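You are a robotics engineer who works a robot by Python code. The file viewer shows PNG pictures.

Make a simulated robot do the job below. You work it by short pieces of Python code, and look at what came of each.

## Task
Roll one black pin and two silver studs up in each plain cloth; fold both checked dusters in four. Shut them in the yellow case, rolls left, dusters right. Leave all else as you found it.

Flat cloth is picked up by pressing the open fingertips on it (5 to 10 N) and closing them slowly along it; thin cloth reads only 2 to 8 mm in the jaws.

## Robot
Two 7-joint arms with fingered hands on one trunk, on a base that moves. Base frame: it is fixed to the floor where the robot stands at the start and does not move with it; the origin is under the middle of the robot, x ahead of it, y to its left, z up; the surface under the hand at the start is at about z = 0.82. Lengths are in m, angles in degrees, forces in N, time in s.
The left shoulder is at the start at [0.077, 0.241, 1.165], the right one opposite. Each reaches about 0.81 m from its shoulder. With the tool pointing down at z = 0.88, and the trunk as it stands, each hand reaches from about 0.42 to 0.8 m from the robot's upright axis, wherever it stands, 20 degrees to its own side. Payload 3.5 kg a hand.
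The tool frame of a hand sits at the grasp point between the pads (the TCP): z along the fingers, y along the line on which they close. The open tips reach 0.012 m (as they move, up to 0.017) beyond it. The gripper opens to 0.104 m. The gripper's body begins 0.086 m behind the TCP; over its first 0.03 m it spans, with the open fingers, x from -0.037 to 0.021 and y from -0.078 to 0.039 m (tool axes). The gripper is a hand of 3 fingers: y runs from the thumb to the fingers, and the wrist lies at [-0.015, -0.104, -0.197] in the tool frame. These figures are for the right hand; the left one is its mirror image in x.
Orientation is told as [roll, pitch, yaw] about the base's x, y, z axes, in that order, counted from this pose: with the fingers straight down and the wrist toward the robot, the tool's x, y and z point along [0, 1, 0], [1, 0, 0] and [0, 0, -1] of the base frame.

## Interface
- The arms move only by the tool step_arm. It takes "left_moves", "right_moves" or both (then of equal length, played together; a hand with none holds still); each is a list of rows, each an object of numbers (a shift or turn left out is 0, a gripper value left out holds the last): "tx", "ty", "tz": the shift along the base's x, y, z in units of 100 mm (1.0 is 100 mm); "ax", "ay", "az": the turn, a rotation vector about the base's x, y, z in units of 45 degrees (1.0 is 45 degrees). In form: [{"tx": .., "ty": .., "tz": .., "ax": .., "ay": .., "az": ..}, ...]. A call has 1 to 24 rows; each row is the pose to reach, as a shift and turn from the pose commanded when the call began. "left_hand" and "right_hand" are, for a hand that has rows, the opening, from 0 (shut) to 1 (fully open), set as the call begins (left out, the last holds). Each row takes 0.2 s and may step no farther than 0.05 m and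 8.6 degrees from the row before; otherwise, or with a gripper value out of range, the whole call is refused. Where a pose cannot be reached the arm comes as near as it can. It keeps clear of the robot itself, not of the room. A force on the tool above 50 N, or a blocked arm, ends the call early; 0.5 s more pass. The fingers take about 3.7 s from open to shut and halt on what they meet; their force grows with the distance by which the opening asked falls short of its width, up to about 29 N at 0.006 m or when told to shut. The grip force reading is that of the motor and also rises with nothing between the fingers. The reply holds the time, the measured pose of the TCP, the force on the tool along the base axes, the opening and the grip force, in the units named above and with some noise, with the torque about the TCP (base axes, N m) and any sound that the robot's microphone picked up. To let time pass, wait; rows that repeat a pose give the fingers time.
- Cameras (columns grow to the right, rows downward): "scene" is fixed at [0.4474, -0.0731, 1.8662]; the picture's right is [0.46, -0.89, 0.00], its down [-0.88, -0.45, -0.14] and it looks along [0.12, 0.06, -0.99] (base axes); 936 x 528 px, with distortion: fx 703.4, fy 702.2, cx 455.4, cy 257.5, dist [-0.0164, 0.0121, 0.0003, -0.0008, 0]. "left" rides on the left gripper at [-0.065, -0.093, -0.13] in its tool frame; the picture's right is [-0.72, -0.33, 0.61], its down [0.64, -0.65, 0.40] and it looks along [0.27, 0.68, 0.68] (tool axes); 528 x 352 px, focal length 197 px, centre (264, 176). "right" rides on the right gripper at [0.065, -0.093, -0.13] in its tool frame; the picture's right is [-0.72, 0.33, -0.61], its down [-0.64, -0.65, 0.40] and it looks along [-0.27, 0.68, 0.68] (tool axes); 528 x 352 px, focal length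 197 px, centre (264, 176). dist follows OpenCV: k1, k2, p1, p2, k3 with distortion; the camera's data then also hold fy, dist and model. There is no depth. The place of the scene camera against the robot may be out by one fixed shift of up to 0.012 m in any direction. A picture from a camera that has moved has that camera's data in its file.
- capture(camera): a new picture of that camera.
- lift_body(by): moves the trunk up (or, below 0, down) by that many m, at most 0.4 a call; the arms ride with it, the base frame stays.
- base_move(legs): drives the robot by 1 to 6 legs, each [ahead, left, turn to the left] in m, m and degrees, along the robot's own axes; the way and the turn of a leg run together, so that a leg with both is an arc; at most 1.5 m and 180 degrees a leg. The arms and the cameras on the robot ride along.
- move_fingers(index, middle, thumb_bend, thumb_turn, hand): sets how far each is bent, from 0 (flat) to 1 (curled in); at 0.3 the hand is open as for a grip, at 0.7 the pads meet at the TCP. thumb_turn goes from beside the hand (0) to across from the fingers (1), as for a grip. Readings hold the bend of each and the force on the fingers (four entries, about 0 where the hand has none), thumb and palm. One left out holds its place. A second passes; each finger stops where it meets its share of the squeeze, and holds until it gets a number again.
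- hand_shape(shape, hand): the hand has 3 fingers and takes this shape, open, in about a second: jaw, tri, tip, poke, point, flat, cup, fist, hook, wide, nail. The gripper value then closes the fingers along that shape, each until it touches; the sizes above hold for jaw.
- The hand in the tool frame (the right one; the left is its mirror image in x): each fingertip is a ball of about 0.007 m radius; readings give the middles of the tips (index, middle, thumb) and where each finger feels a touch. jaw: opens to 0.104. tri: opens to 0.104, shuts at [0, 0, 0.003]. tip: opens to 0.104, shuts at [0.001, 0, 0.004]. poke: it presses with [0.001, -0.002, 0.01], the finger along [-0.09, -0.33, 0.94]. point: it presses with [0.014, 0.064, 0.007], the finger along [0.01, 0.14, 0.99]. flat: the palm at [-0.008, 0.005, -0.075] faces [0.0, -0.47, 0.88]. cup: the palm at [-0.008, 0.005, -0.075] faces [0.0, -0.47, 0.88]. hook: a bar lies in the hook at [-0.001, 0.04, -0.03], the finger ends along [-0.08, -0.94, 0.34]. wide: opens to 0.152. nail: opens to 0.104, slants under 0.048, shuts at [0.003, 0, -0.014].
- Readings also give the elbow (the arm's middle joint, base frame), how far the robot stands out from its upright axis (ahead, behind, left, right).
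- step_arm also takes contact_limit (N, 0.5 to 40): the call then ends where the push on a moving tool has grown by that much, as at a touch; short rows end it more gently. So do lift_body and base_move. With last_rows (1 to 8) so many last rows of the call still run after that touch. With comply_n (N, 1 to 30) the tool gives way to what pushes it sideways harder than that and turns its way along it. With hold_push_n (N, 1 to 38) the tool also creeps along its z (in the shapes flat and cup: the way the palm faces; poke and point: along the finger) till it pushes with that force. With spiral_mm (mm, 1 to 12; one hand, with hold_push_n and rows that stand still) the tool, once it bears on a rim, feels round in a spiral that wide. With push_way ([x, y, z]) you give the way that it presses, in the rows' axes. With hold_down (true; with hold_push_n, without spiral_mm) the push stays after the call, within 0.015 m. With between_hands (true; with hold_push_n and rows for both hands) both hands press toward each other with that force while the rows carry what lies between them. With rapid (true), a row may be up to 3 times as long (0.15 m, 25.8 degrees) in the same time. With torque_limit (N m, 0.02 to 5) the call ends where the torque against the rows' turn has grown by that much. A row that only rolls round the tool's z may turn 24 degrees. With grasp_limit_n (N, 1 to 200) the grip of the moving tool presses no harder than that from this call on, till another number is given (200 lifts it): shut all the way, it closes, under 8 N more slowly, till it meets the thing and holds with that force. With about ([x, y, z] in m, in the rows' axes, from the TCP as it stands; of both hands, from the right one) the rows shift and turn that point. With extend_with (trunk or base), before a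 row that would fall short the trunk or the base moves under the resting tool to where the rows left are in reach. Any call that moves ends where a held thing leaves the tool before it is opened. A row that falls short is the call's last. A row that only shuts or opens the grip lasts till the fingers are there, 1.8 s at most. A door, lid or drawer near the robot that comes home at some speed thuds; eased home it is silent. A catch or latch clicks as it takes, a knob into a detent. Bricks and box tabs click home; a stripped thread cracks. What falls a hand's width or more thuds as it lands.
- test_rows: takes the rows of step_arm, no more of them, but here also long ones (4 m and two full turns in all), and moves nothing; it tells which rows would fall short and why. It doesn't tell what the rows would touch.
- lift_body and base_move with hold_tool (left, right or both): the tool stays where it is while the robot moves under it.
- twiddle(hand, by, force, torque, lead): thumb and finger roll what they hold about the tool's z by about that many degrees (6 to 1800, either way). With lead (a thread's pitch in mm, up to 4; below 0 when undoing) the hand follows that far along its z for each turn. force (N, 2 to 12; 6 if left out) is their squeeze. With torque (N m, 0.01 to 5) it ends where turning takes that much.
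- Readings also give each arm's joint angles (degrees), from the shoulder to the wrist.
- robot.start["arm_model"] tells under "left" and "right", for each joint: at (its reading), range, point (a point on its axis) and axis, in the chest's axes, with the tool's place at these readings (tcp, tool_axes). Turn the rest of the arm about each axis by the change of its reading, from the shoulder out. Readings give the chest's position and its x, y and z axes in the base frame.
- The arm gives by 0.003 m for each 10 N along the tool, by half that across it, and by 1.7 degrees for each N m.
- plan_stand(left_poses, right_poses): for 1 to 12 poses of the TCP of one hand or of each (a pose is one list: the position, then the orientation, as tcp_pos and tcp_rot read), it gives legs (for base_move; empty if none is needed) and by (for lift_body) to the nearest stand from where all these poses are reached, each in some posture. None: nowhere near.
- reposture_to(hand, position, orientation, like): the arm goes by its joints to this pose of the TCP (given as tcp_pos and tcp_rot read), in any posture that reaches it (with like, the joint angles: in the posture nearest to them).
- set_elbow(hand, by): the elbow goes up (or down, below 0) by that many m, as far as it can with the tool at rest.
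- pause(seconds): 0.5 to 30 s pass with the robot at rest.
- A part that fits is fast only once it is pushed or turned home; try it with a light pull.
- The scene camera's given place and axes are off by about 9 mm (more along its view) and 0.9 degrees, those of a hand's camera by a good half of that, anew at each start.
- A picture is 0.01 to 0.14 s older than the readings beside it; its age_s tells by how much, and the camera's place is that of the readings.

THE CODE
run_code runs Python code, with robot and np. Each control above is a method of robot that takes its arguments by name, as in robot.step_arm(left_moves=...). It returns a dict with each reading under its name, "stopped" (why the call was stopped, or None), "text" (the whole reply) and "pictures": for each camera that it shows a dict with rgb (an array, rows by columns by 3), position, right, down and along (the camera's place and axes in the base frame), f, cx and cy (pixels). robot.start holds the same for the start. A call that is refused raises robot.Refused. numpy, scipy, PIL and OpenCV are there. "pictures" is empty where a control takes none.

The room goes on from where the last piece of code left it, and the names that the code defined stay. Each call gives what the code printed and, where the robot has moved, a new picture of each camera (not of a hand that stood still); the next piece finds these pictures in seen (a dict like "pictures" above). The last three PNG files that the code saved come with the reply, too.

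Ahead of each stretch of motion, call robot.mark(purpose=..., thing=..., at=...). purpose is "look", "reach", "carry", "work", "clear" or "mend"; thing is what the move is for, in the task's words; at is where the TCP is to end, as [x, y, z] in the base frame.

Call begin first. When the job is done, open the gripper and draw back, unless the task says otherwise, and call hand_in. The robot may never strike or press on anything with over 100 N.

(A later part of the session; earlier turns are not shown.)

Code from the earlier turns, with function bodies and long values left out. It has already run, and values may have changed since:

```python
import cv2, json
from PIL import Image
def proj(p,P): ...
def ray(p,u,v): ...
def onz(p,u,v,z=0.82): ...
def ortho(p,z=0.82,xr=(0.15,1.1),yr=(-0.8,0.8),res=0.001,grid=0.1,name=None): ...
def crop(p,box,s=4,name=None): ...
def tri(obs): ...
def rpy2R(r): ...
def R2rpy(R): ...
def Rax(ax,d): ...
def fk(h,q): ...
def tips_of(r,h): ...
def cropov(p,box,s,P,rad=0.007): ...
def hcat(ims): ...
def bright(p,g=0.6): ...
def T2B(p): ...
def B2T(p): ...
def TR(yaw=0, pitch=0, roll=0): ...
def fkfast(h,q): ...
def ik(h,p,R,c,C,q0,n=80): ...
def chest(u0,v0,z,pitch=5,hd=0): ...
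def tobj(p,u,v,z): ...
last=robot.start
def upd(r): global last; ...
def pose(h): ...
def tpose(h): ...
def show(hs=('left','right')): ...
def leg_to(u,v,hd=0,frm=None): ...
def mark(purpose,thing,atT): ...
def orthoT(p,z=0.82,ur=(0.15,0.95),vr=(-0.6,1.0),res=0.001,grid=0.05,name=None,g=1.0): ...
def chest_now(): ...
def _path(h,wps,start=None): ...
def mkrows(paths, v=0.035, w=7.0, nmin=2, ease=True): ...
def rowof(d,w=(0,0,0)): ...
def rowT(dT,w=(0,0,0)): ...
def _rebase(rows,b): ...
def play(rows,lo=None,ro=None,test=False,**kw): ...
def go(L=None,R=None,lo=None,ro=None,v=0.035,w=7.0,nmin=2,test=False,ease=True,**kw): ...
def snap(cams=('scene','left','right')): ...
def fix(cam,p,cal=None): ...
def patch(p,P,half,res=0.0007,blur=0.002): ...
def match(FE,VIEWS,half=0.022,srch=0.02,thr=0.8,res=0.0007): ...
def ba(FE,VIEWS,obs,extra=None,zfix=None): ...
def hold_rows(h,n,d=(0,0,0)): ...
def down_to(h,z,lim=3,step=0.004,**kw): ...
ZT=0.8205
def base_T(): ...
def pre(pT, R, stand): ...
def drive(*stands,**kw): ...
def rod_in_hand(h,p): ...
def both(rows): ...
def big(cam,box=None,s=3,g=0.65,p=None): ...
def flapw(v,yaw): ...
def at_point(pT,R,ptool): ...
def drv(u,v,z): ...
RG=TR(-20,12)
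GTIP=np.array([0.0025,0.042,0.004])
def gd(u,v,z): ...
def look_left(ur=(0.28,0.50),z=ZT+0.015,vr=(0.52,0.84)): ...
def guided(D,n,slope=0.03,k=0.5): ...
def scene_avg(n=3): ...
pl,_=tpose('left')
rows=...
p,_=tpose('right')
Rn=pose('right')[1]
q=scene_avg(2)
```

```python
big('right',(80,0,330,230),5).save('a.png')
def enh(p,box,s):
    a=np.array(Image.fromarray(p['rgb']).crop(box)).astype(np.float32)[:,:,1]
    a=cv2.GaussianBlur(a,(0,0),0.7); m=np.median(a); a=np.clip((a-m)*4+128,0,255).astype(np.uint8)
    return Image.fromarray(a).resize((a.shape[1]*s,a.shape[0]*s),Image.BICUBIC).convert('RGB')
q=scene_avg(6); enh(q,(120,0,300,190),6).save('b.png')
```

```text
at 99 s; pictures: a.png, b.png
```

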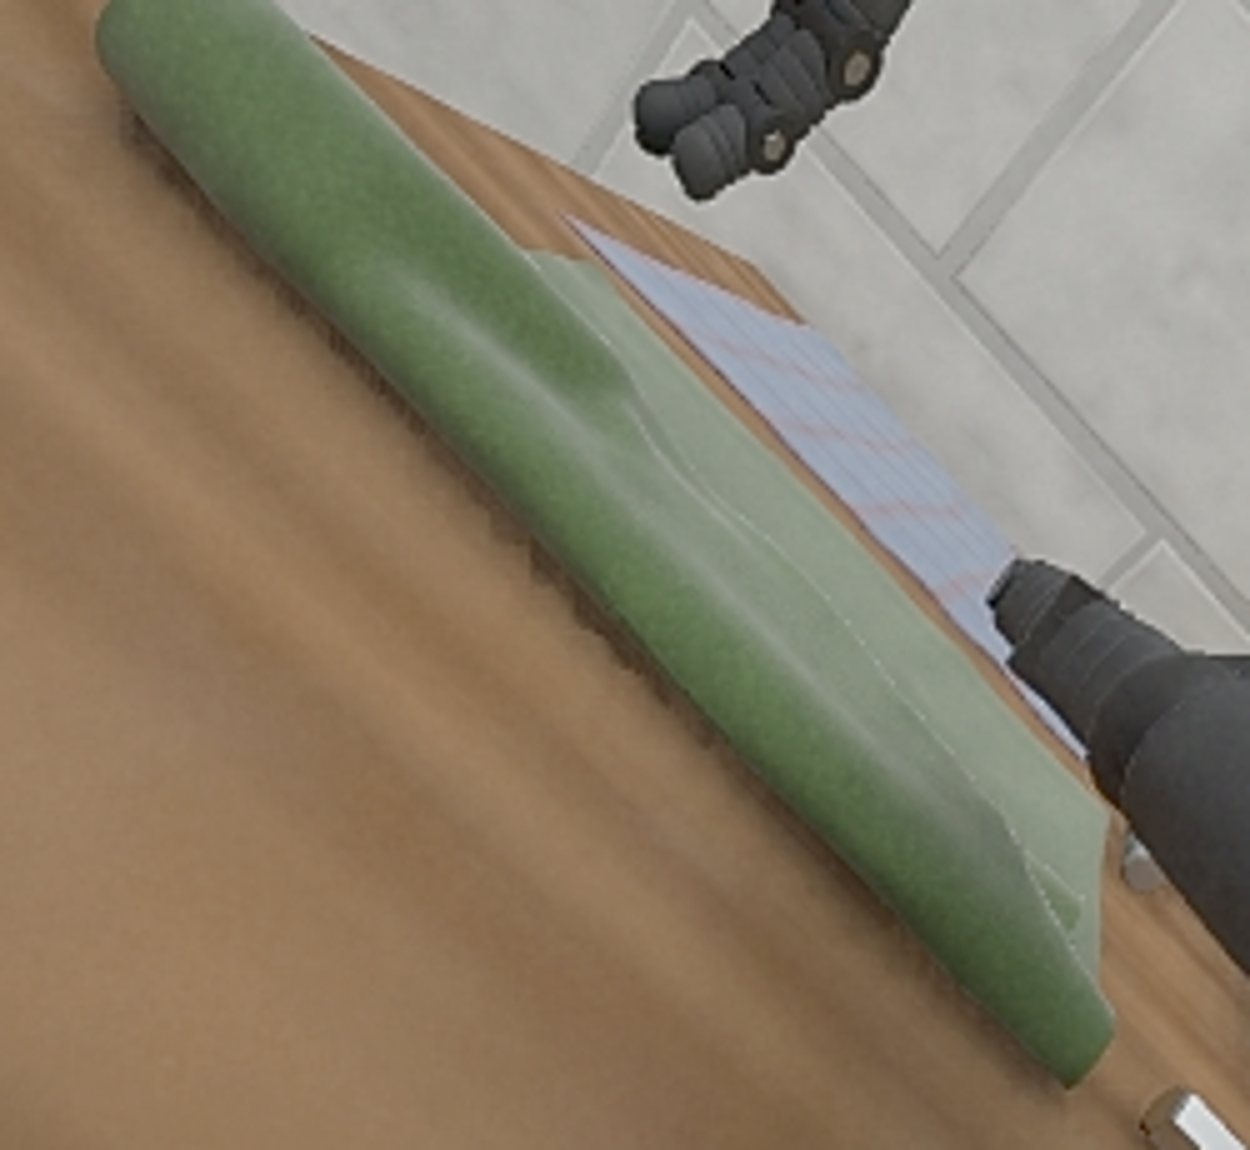

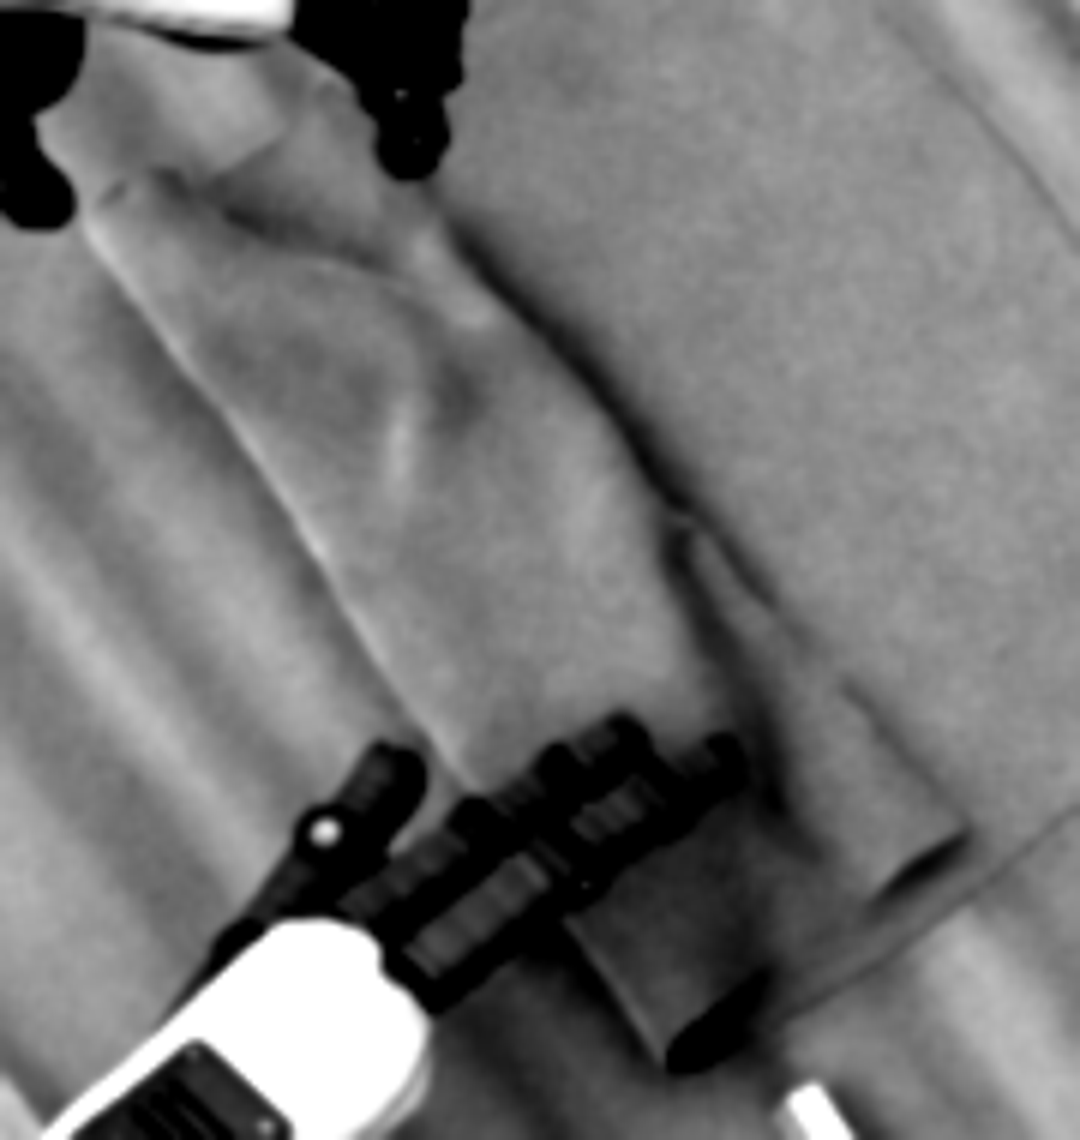

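```python
mark('reach','far stud inside the green flap',(0.4165,0.677,0.835))
drive((-0.10,0.675,0)); show()
pr,_=tpose('right')
Lw=[((0.425,0.70,0.885),TR(-6,5)),((0.4165,0.677,0.862),TR(0,3))]
Rw=[(pr+[-0.02,-0.02,0.01],None),(pr+[-0.04,-0.04,0.02],None)]
t=go(L=Lw,R=Rw,test=True)
if 'every row' in t:
    go(L=Lw,R=Rw,lo=0.026,nmin=9); show(); 
    look_left()
```

```text
left T [0.4612 0.7705 0.8997] ypr [-19.8  11.9   0. ] F [ 0.1 -0.5  0.7] open 0.0691 grip 0.1 q [ 81  28 -73  91  58 -79  40]
right T [0.3705 0.5751 0.8239] ypr [  8.3 -19.9   0.2] F [ 0.5 -0.3  0.4] open 0.0 grip 0.1 q [ 67  40 -98 126  -5 -79  92]
t 100.5 base [-0.1021  0.6739] 0.2 stopped None
5 rows: every row is in reach
left fingertips at the last pose, as now bent (base frame): [[0.689, 0.43, 0.856], [0.696, 0.446, 0.856], [0.614, 0.47, 0.861]]
right fingertips at the last pose, as now bent (base frame): [[0.599, 0.347, 0.896], [0.605, 0.323, 0.898], [0.564, 0.386, 0.907]]
left T [0.416  0.6768 0.8619] ypr [ 0.   2.8 -0.1] F [ 0.8 -0.6  1.1] open 0.0254 grip 0.0 q [ 75  14 -80  98  33 -90  79]
right T [0.3304 0.5351 0.8441] ypr [  8.3 -19.9   0.2] F [0.7 0.5 0.3] open 0.0 grip 0.0 q [ 66  50 -99 138  -8 -80  91]
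t 102.7 base [-0.1019  0.674 ] 0.2 stopped None
at 103 s; pictures: scene, right, left, a.png, b.png
```

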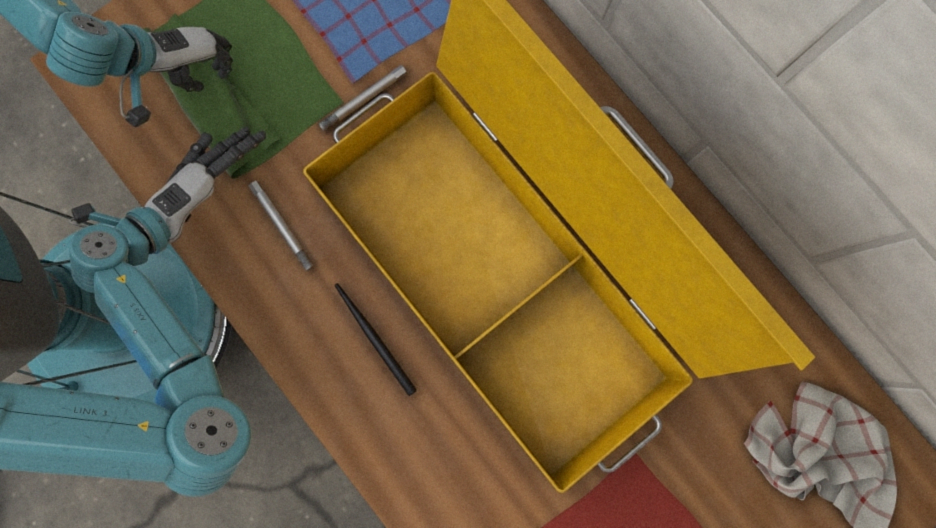

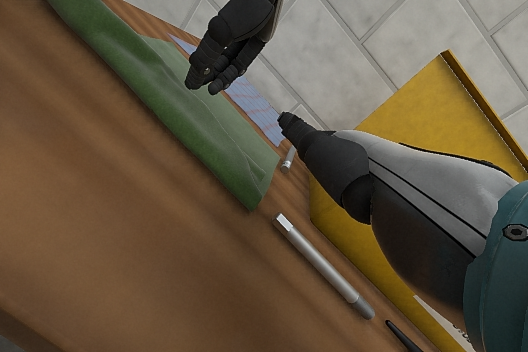

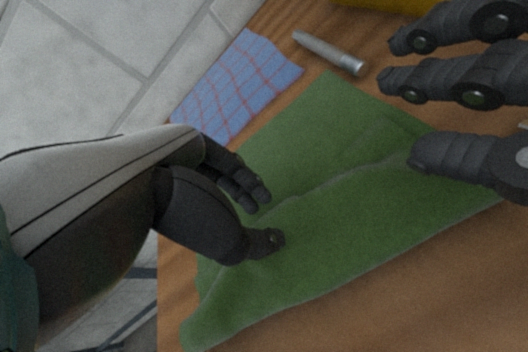

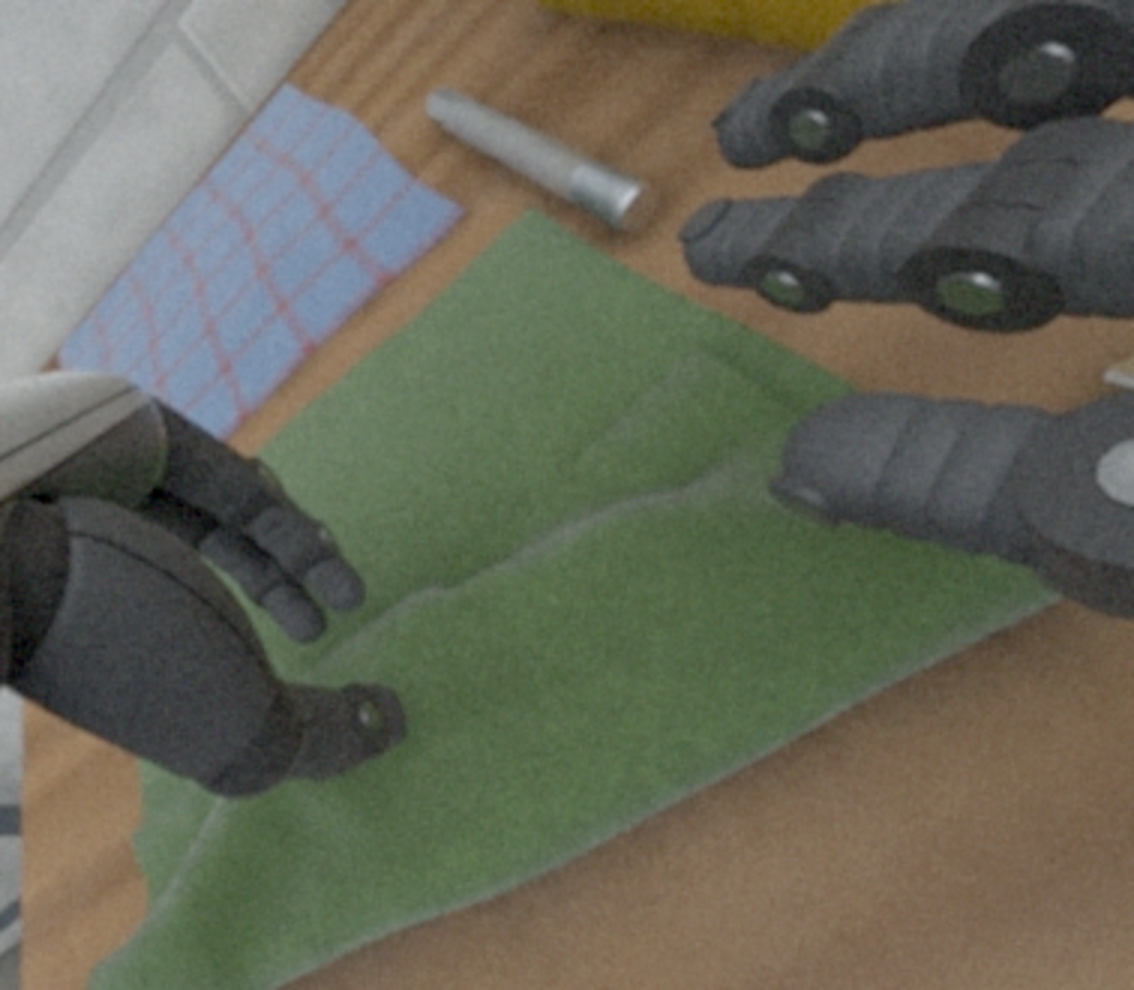

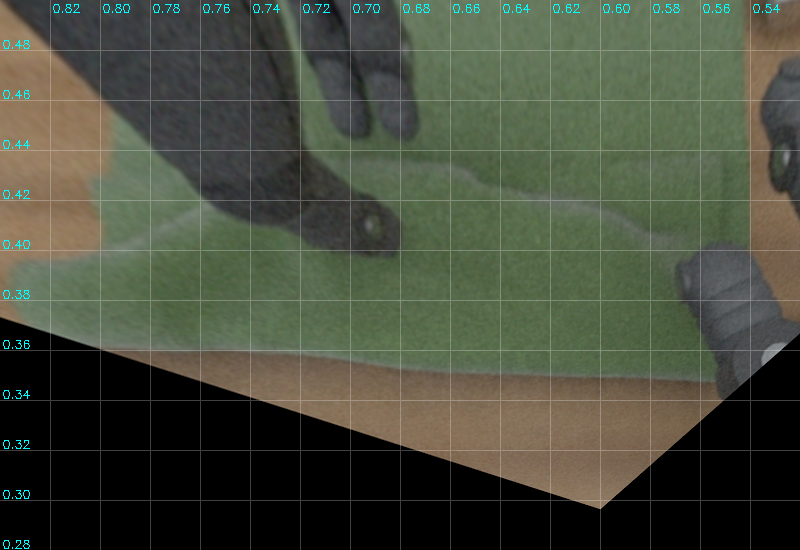

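```python
go(L=[((0.415,0.677,0.852),TR(0,3))],v=0.01)
down_to('left',0.833,lim=5,step=0.003); show(['left']); print(B2T(tips_of(last,'left')),B2T(last['left_wrist_torque']))
look_left(); S=snap(('right',)); big('right',(80,0,330,230),5,p=S['right']).save('c.png')
```

```text
STOPPED: stopped in row 4 (left hand): the force on the tool changed by as much as was asked; the commanded pose now lies on the row's line, as far along as the tool got
left T [0.4151 0.6772 0.8473] ypr [-0.   3.2  0.2] F [ 0.1 -0.2  1.7] open 0.0269 grip 0.0 q [ 73  14 -81  97  32 -89  79]
t 105.0 base [-0.1019  0.674 ] 0.2 stopped stopped in row 4 (left hand): the force on the tool changed by as much as was asked; the commanded pose now lies on the row's line, as far along as the tool got
[[0.4349 0.6709 0.8423]
 [0.435  0.6884 0.8427]
 [0.3945 0.6766 0.845 ]] [0.0612 0.0596 0.01  ]
at 105 s; pictures: scene, left, a.png, b.png, c.png
```

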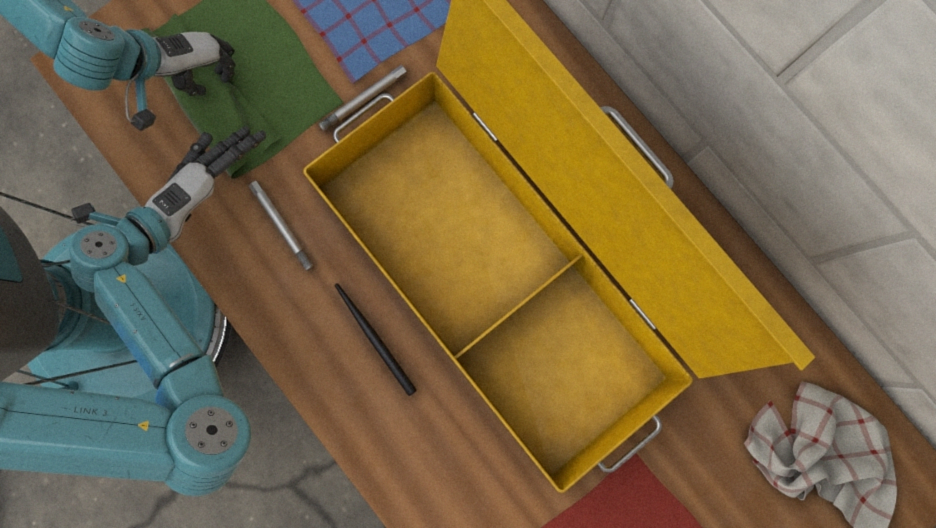

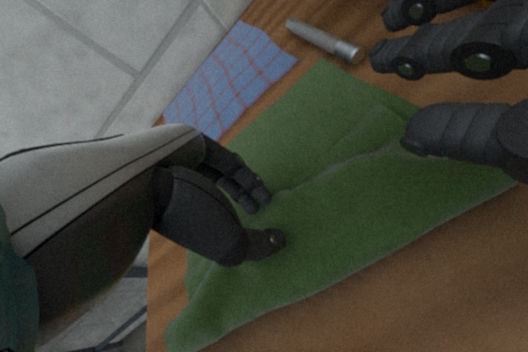

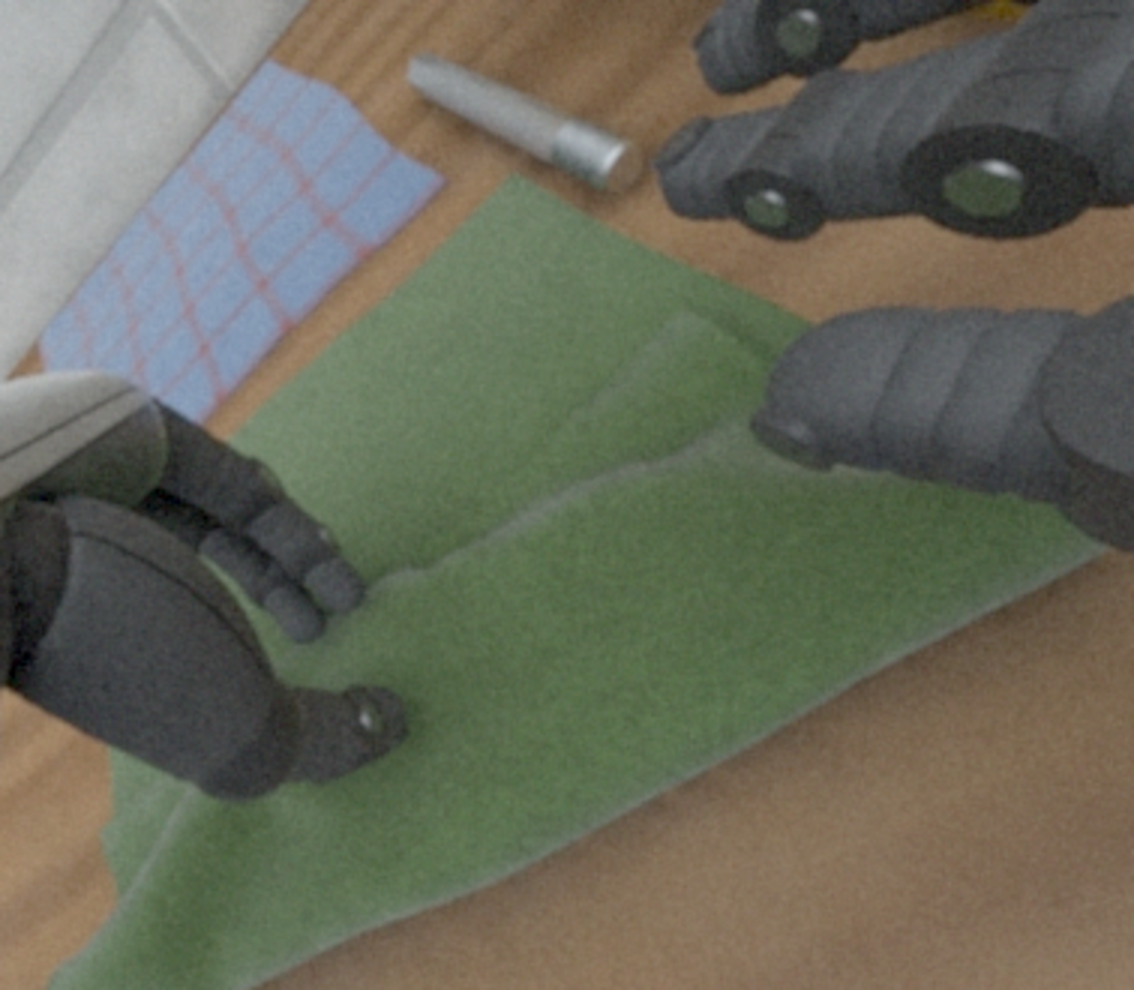

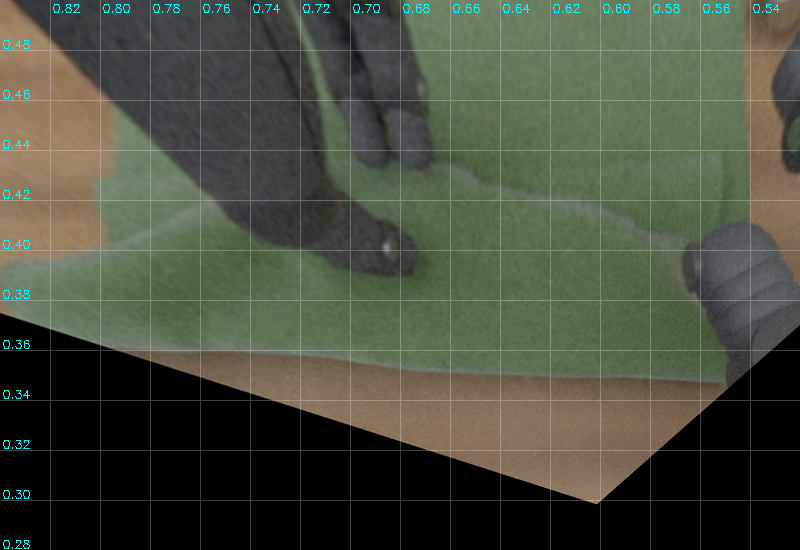

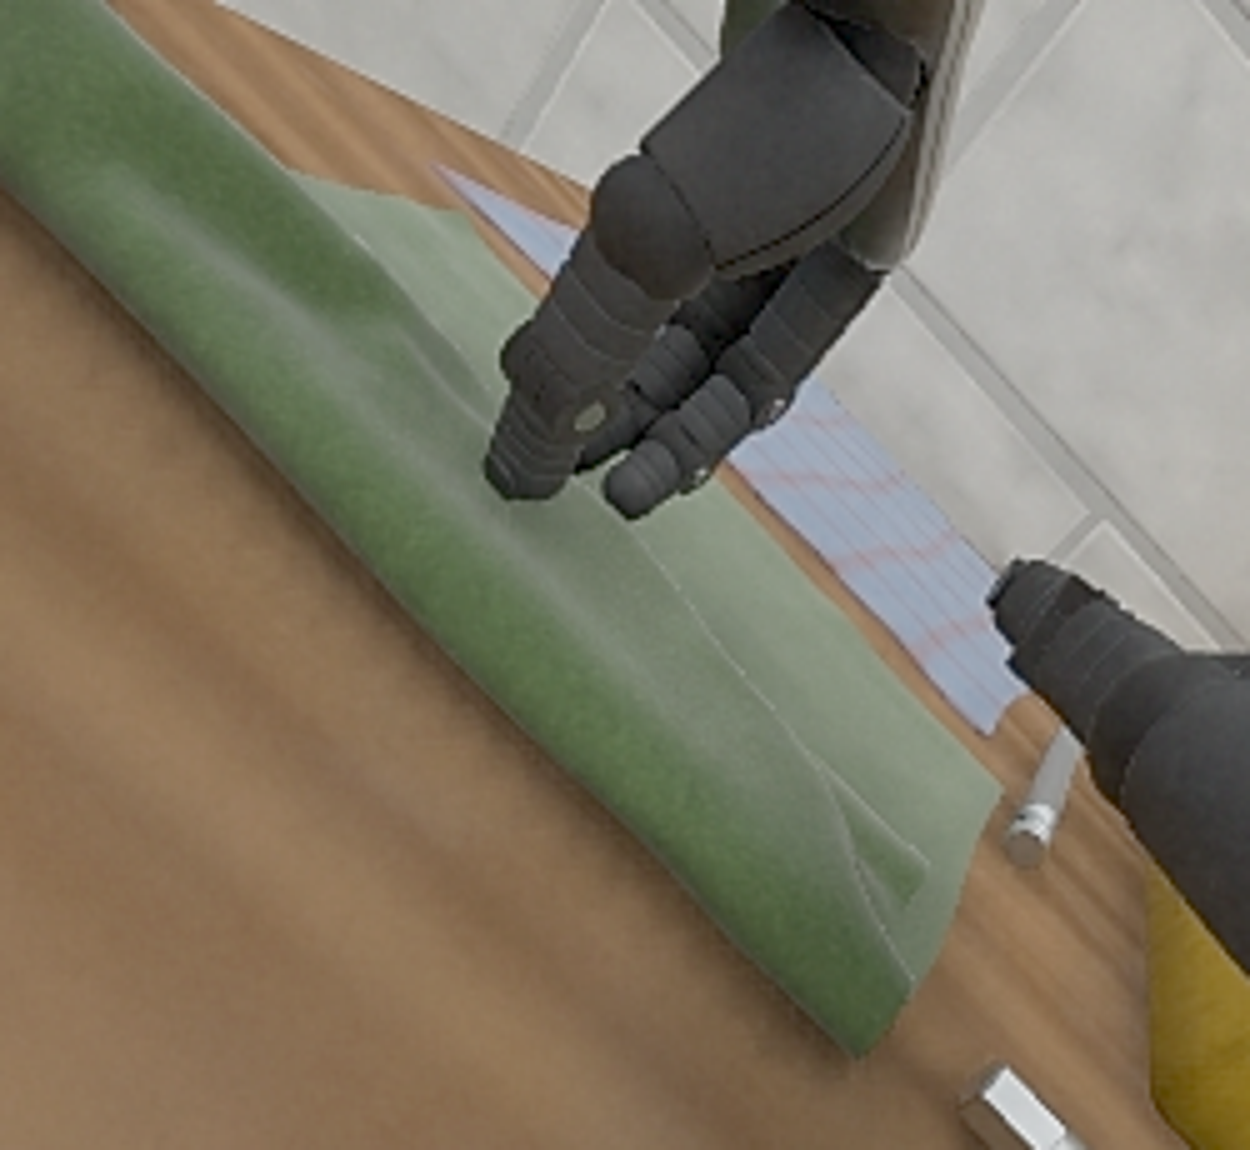

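```python
go(L=[((0.420,0.677,0.851),TR(-3,3)),((0.4265,0.677,0.850),TR(-6,3))],v=0.006)
down_to('left',0.833,lim=6,step=0.003); show(['left']); print(B2T(tips_of(last,'left')),B2T(last['left_wrist_torque']))
S=snap(('right','left')); hcat([big('right',(110,20,300,220),4,p=S['right']),big('left',(200,110,390,310),4,p=S['left'])]).save('c.png')
```

```text
STOPPED: stopped in row 3 (left hand): the force on the tool changed by as much as was asked; the commanded pose now lies on the row's line, as far along as the tool got
left T [0.4261 0.677  0.8477] ypr [-6.1  3.   0. ] F [-0.2 -0.4  2.8] open 0.0264 grip 0.0 q [ 74  15 -81  96  34 -83  72]
t 107.5 base [-0.102   0.6739] 0.2 stopped stopped in row 3 (left hand): the force on the tool changed by as much as was asked; the commanded pose now lies on the row's line, as far along as the tool got
[[0.4451 0.6686 0.8428]
 [0.4471 0.686  0.8432]
 [0.4055 0.6786 0.8454]] [0.0887 0.0717 0.01  ]
at 108 s; pictures: scene, left, c.png
```

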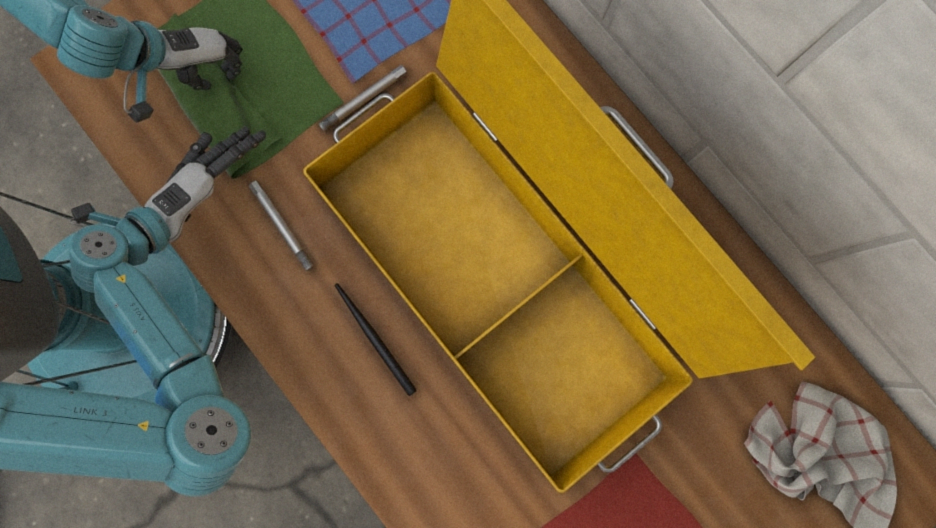

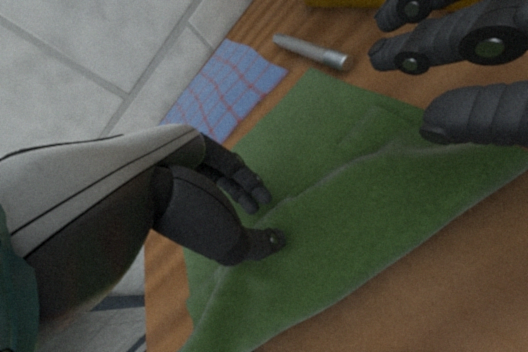

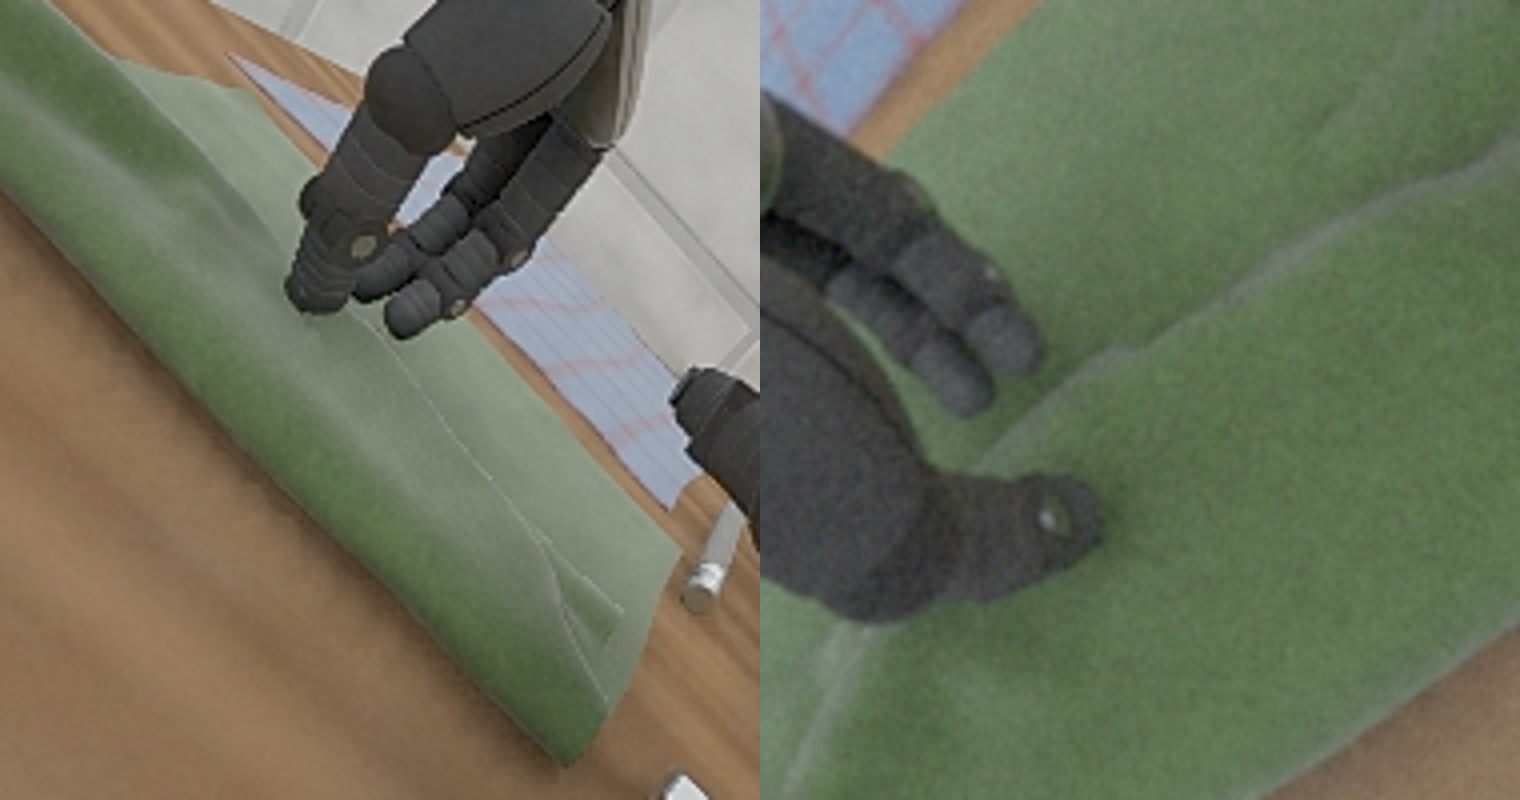

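```python
RG0=TR(0,14)
def gd0(u,v,z): return at_point((u,v,z),RG0,GTIP)
mark('mend','green cloth: draw the rods together',gd0(0.388,0.68,0.8305)[0])
go(L=[(np.array([0.421,0.677,0.858]),TR(-4,8)),gd0(0.450,0.679,0.846),gd0(0.450,0.679,0.8305)],lo=0.069,nmin=10); show(['left']); print(B2T(tips_of(last,'left')))
play({'left':[rowT((-d,0,0)) for d in np.linspace(0.005,0.060,12)]},contact_limit=3.5); show(['left']); print(B2T(tips_of(last,'left')))
q=scene_avg(2); look_left()
orthoT(fix('scene',q),z=ZT+0.012,ur=(0.28,0.58),vr=(0.50,0.84),res=0.0004,grid=0.02,g=0.65).save('c.png')
```

```text
left T [0.4105 0.6765 0.8442] ypr [ 0.1 13.7 -0.2] F [-0.4 -0.9  1. ] open 0.0682 grip 0.1 q [ 74  12 -77  90  42 -89  72]
t 110.0 base [-0.1019  0.674 ] 0.2 stopped None
[[0.4504 0.6699 0.8303]
 [0.4495 0.6872 0.8302]
 [0.3688 0.6762 0.8517]]
STOPPED: stopped in row 11 (left hand): the force on the tool changed by as much as was asked; the commanded pose now lies on the row's line, as far along as the tool got
left T [0.3623 0.6763 0.8438] ypr [ 0.1 14.   0. ] F [0.1 0.  0.5] open 0.0674 grip 0.0 q [ 72  14 -78 101  41 -95  79]
t 112.8 base [-0.102   0.6739] 0.2 stopped stopped in row 11 (left hand): the force on the tool changed by as much as was asked; the commanded pose now lies on the row's line, as far along as the tool got
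[[0.4007 0.67   0.8303]
 [0.4012 0.687  0.8297]
 [0.3207 0.676  0.8515]]
at 113 s; pictures: scene, left, a.png, b.png, c.png
```

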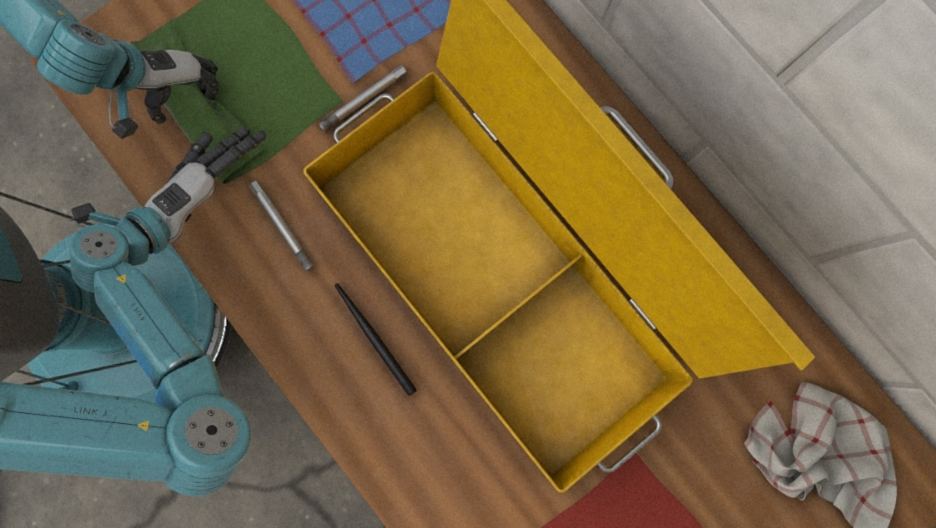

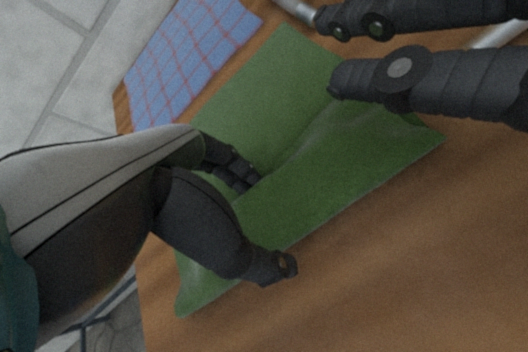

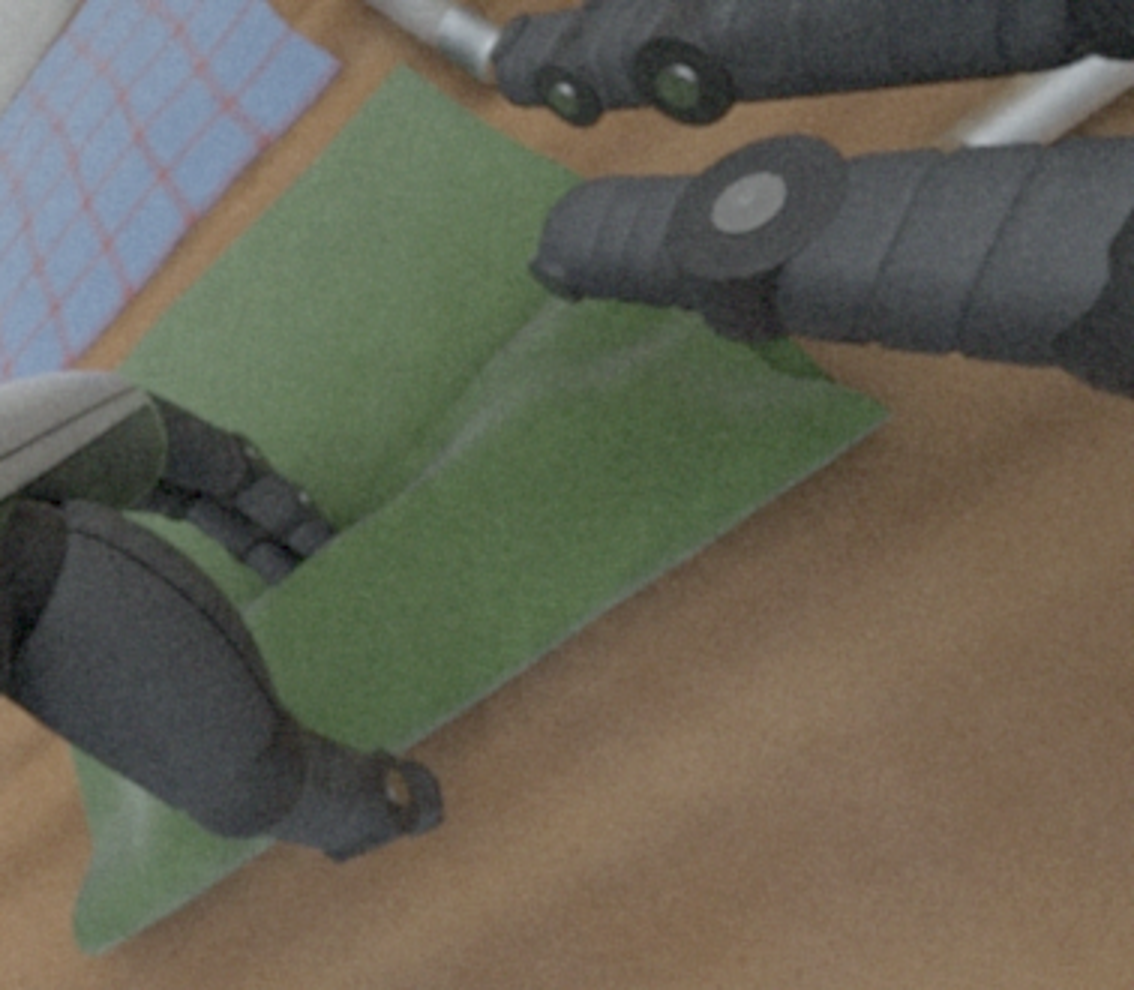

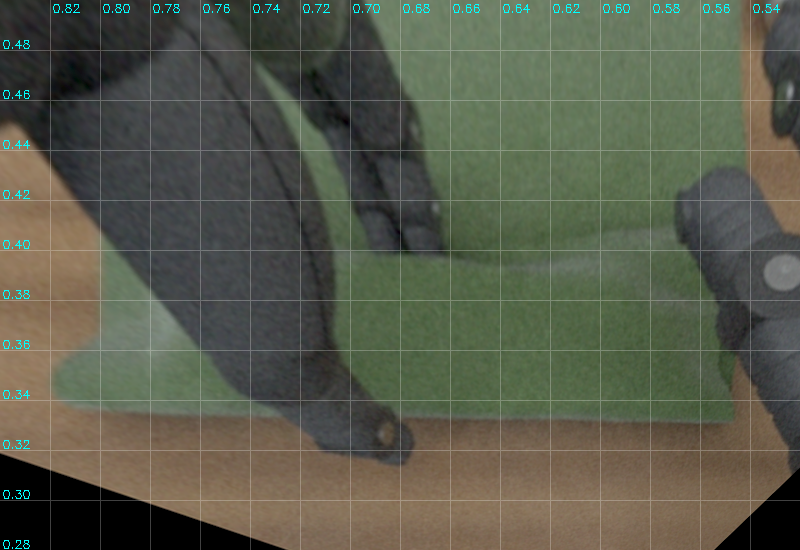

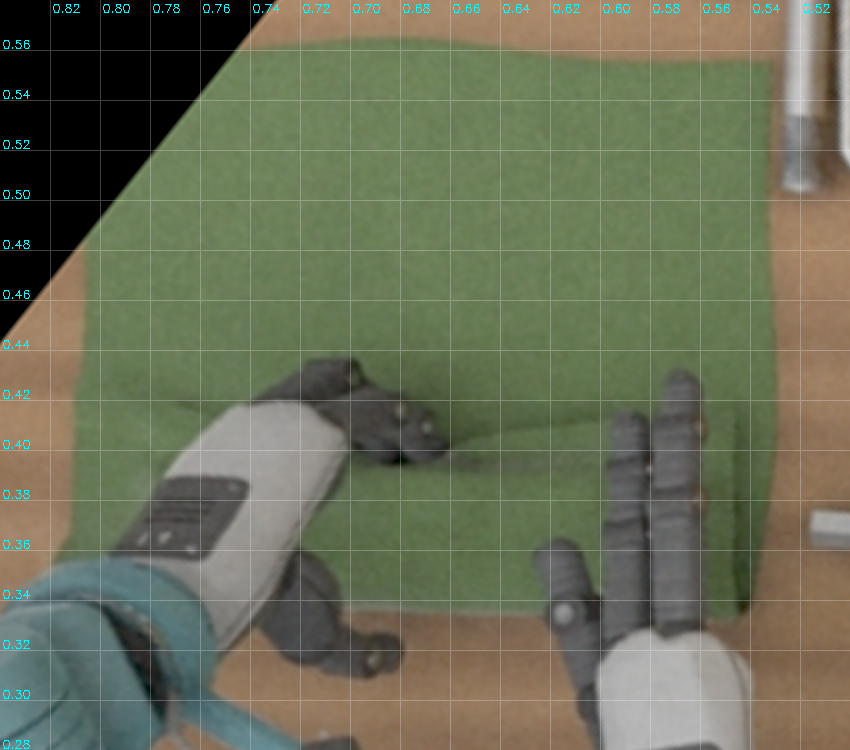

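```python
play({'left':[rowT((-d,0,0)) for d in np.linspace(0.004,0.017,5)]},contact_limit=7); show(['left']); print(B2T(tips_of(last,'left')))
q=scene_avg(2); S=snap(('left','right'))
hcat([big('right',(80,0,330,230),3,p=S['right']),big('left',(200,90,450,320),3,p=S['left'])]).save('a.png')
hcat([orthoT(fix('scene',q),z=ZT+0.012,ur=(0.28,0.58),vr=(0.50,0.84),res=0.0005,grid=0.02,g=0.65),orthoT(fix('left',S['left']),z=ZT+0.012,ur=(0.28,0.58),vr=(0.50,0.84),res=0.0005,grid=0.02,g=0.65)]).save('c.png')
```

```text
left T [0.3461 0.6771 0.844 ] ypr [ 0.2 13.9 -0. ] F [ 2.8 -0.3  1. ] open 0.07 grip 0.0 q [ 70  15 -79 105  40 -97  82]
t 114.4 base [-0.1019  0.674 ] 0.2 stopped None
[[0.387  0.6718 0.8302]
 [0.3853 0.6884 0.8289]
 [0.3044 0.6768 0.8516]]
at 114 s; pictures: scene, left, a.png, c.png
```

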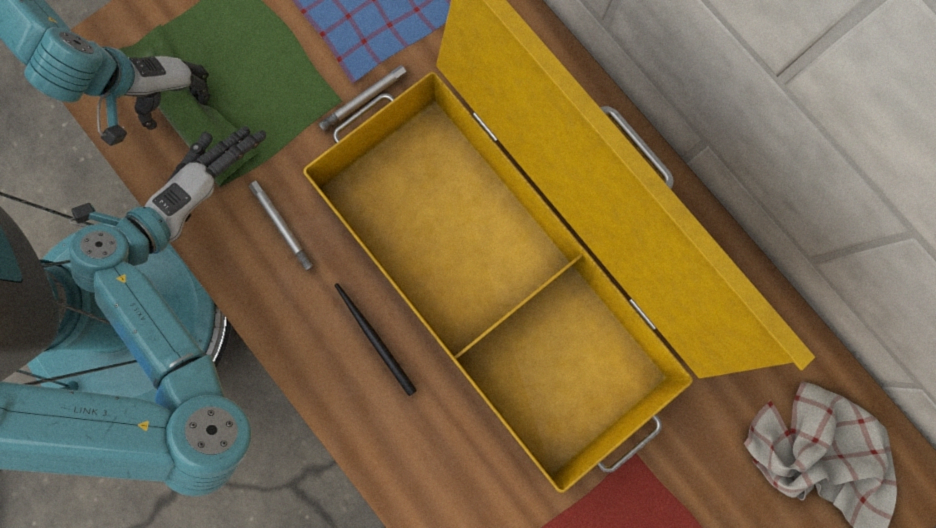

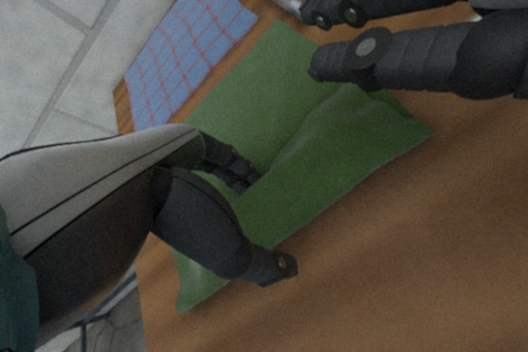

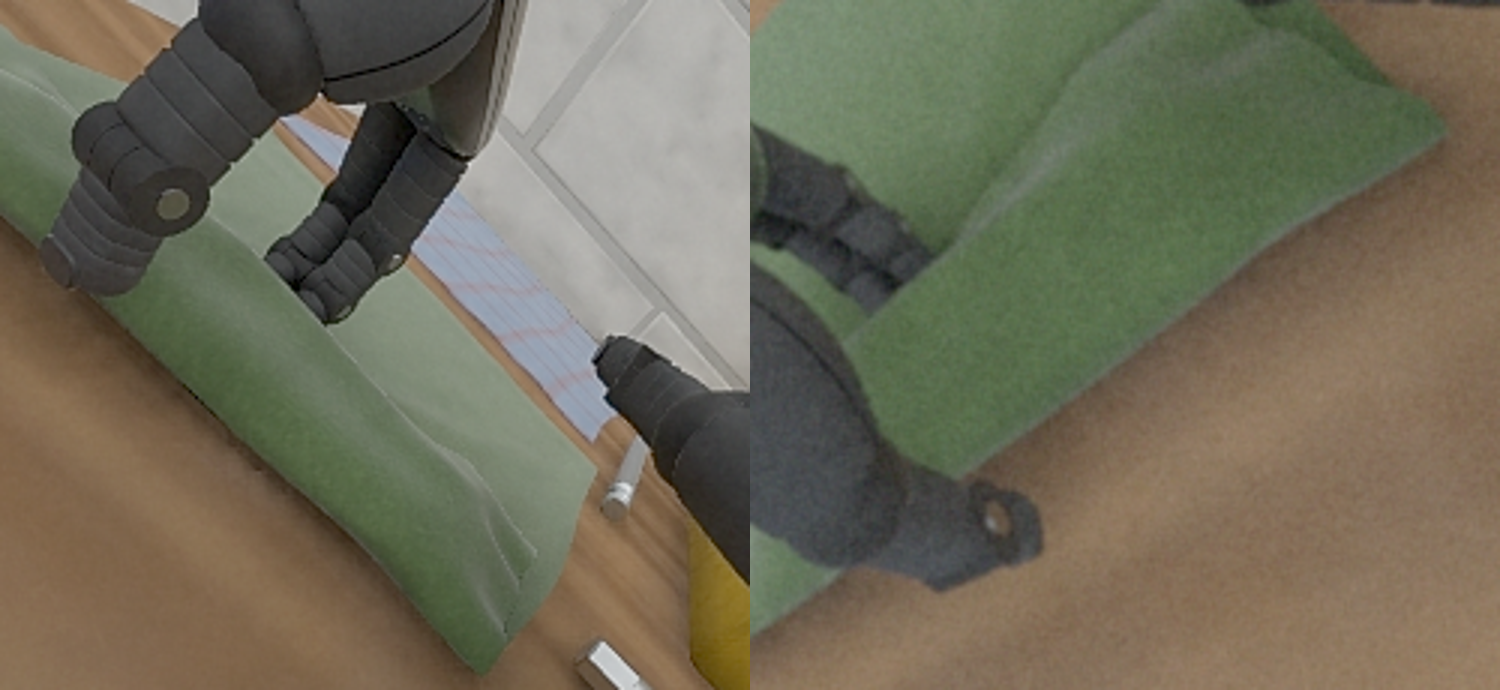

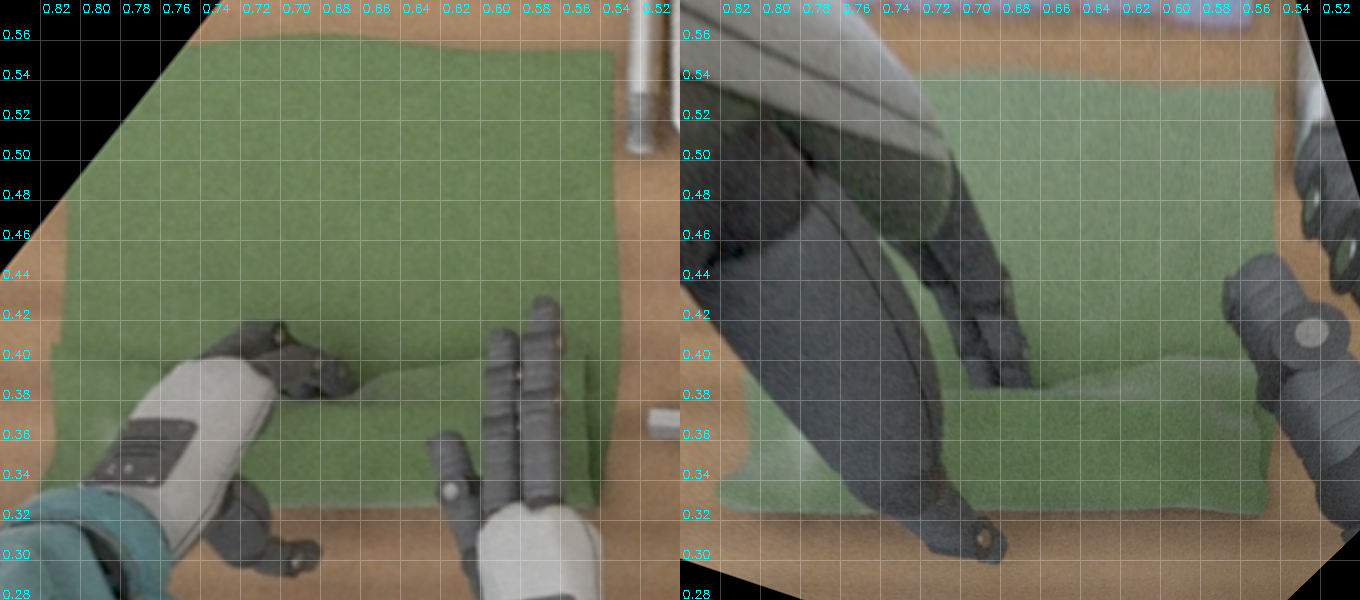

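```python
pl,_=tpose('left')
mark('clear','green cloth',(0.42,0.80,0.92))
go(L=[(pl+[0.006,0,0.002],RG0),(pl+[0.012,0.004,0.035],RG0),((0.40,0.76,0.91),TR(-15,12)),((0.42,0.80,0.915),TR(-22,12))],
   R=[(tpose('right')[0],None),(tpose('right')[0],None),drv(0.385,0.63,0.885),drv(0.378,0.688,0.856)],v=0.025); show()
q=scene_avg(2); S=snap(('left',))
hcat([orthoT(fix('scene',q),z=ZT+0.012,ur=(0.28,0.48),vr=(0.50,0.84),res=0.0005,grid=0.02,g=0.65),orthoT(fix('left',S['left']),z=ZT+0.012,ur=(0.28,0.48),vr=(0.50,0.84),res=0.0005,grid=0.02,g=0.65)]).save('c.png')
```

```text
left T [0.4192 0.7997 0.9149] ypr [-21.9  11.9  -0.3] F [-0.  -0.9  0.5] open 0.0693 grip 0.0 q [ 78  36 -69 104  58 -83  41]
right T [0.3    0.6648 0.803 ] ypr [  7.7 -19.9   0.2] F [ 0.4 -0.   0.6] open 0.0 grip 0.0 q [  57   21 -100  123  -14  -96   92]
t 116.9 base [-0.102   0.6739] 0.2 stopped None
at 117 s; pictures: scene, right, left, c.png
```

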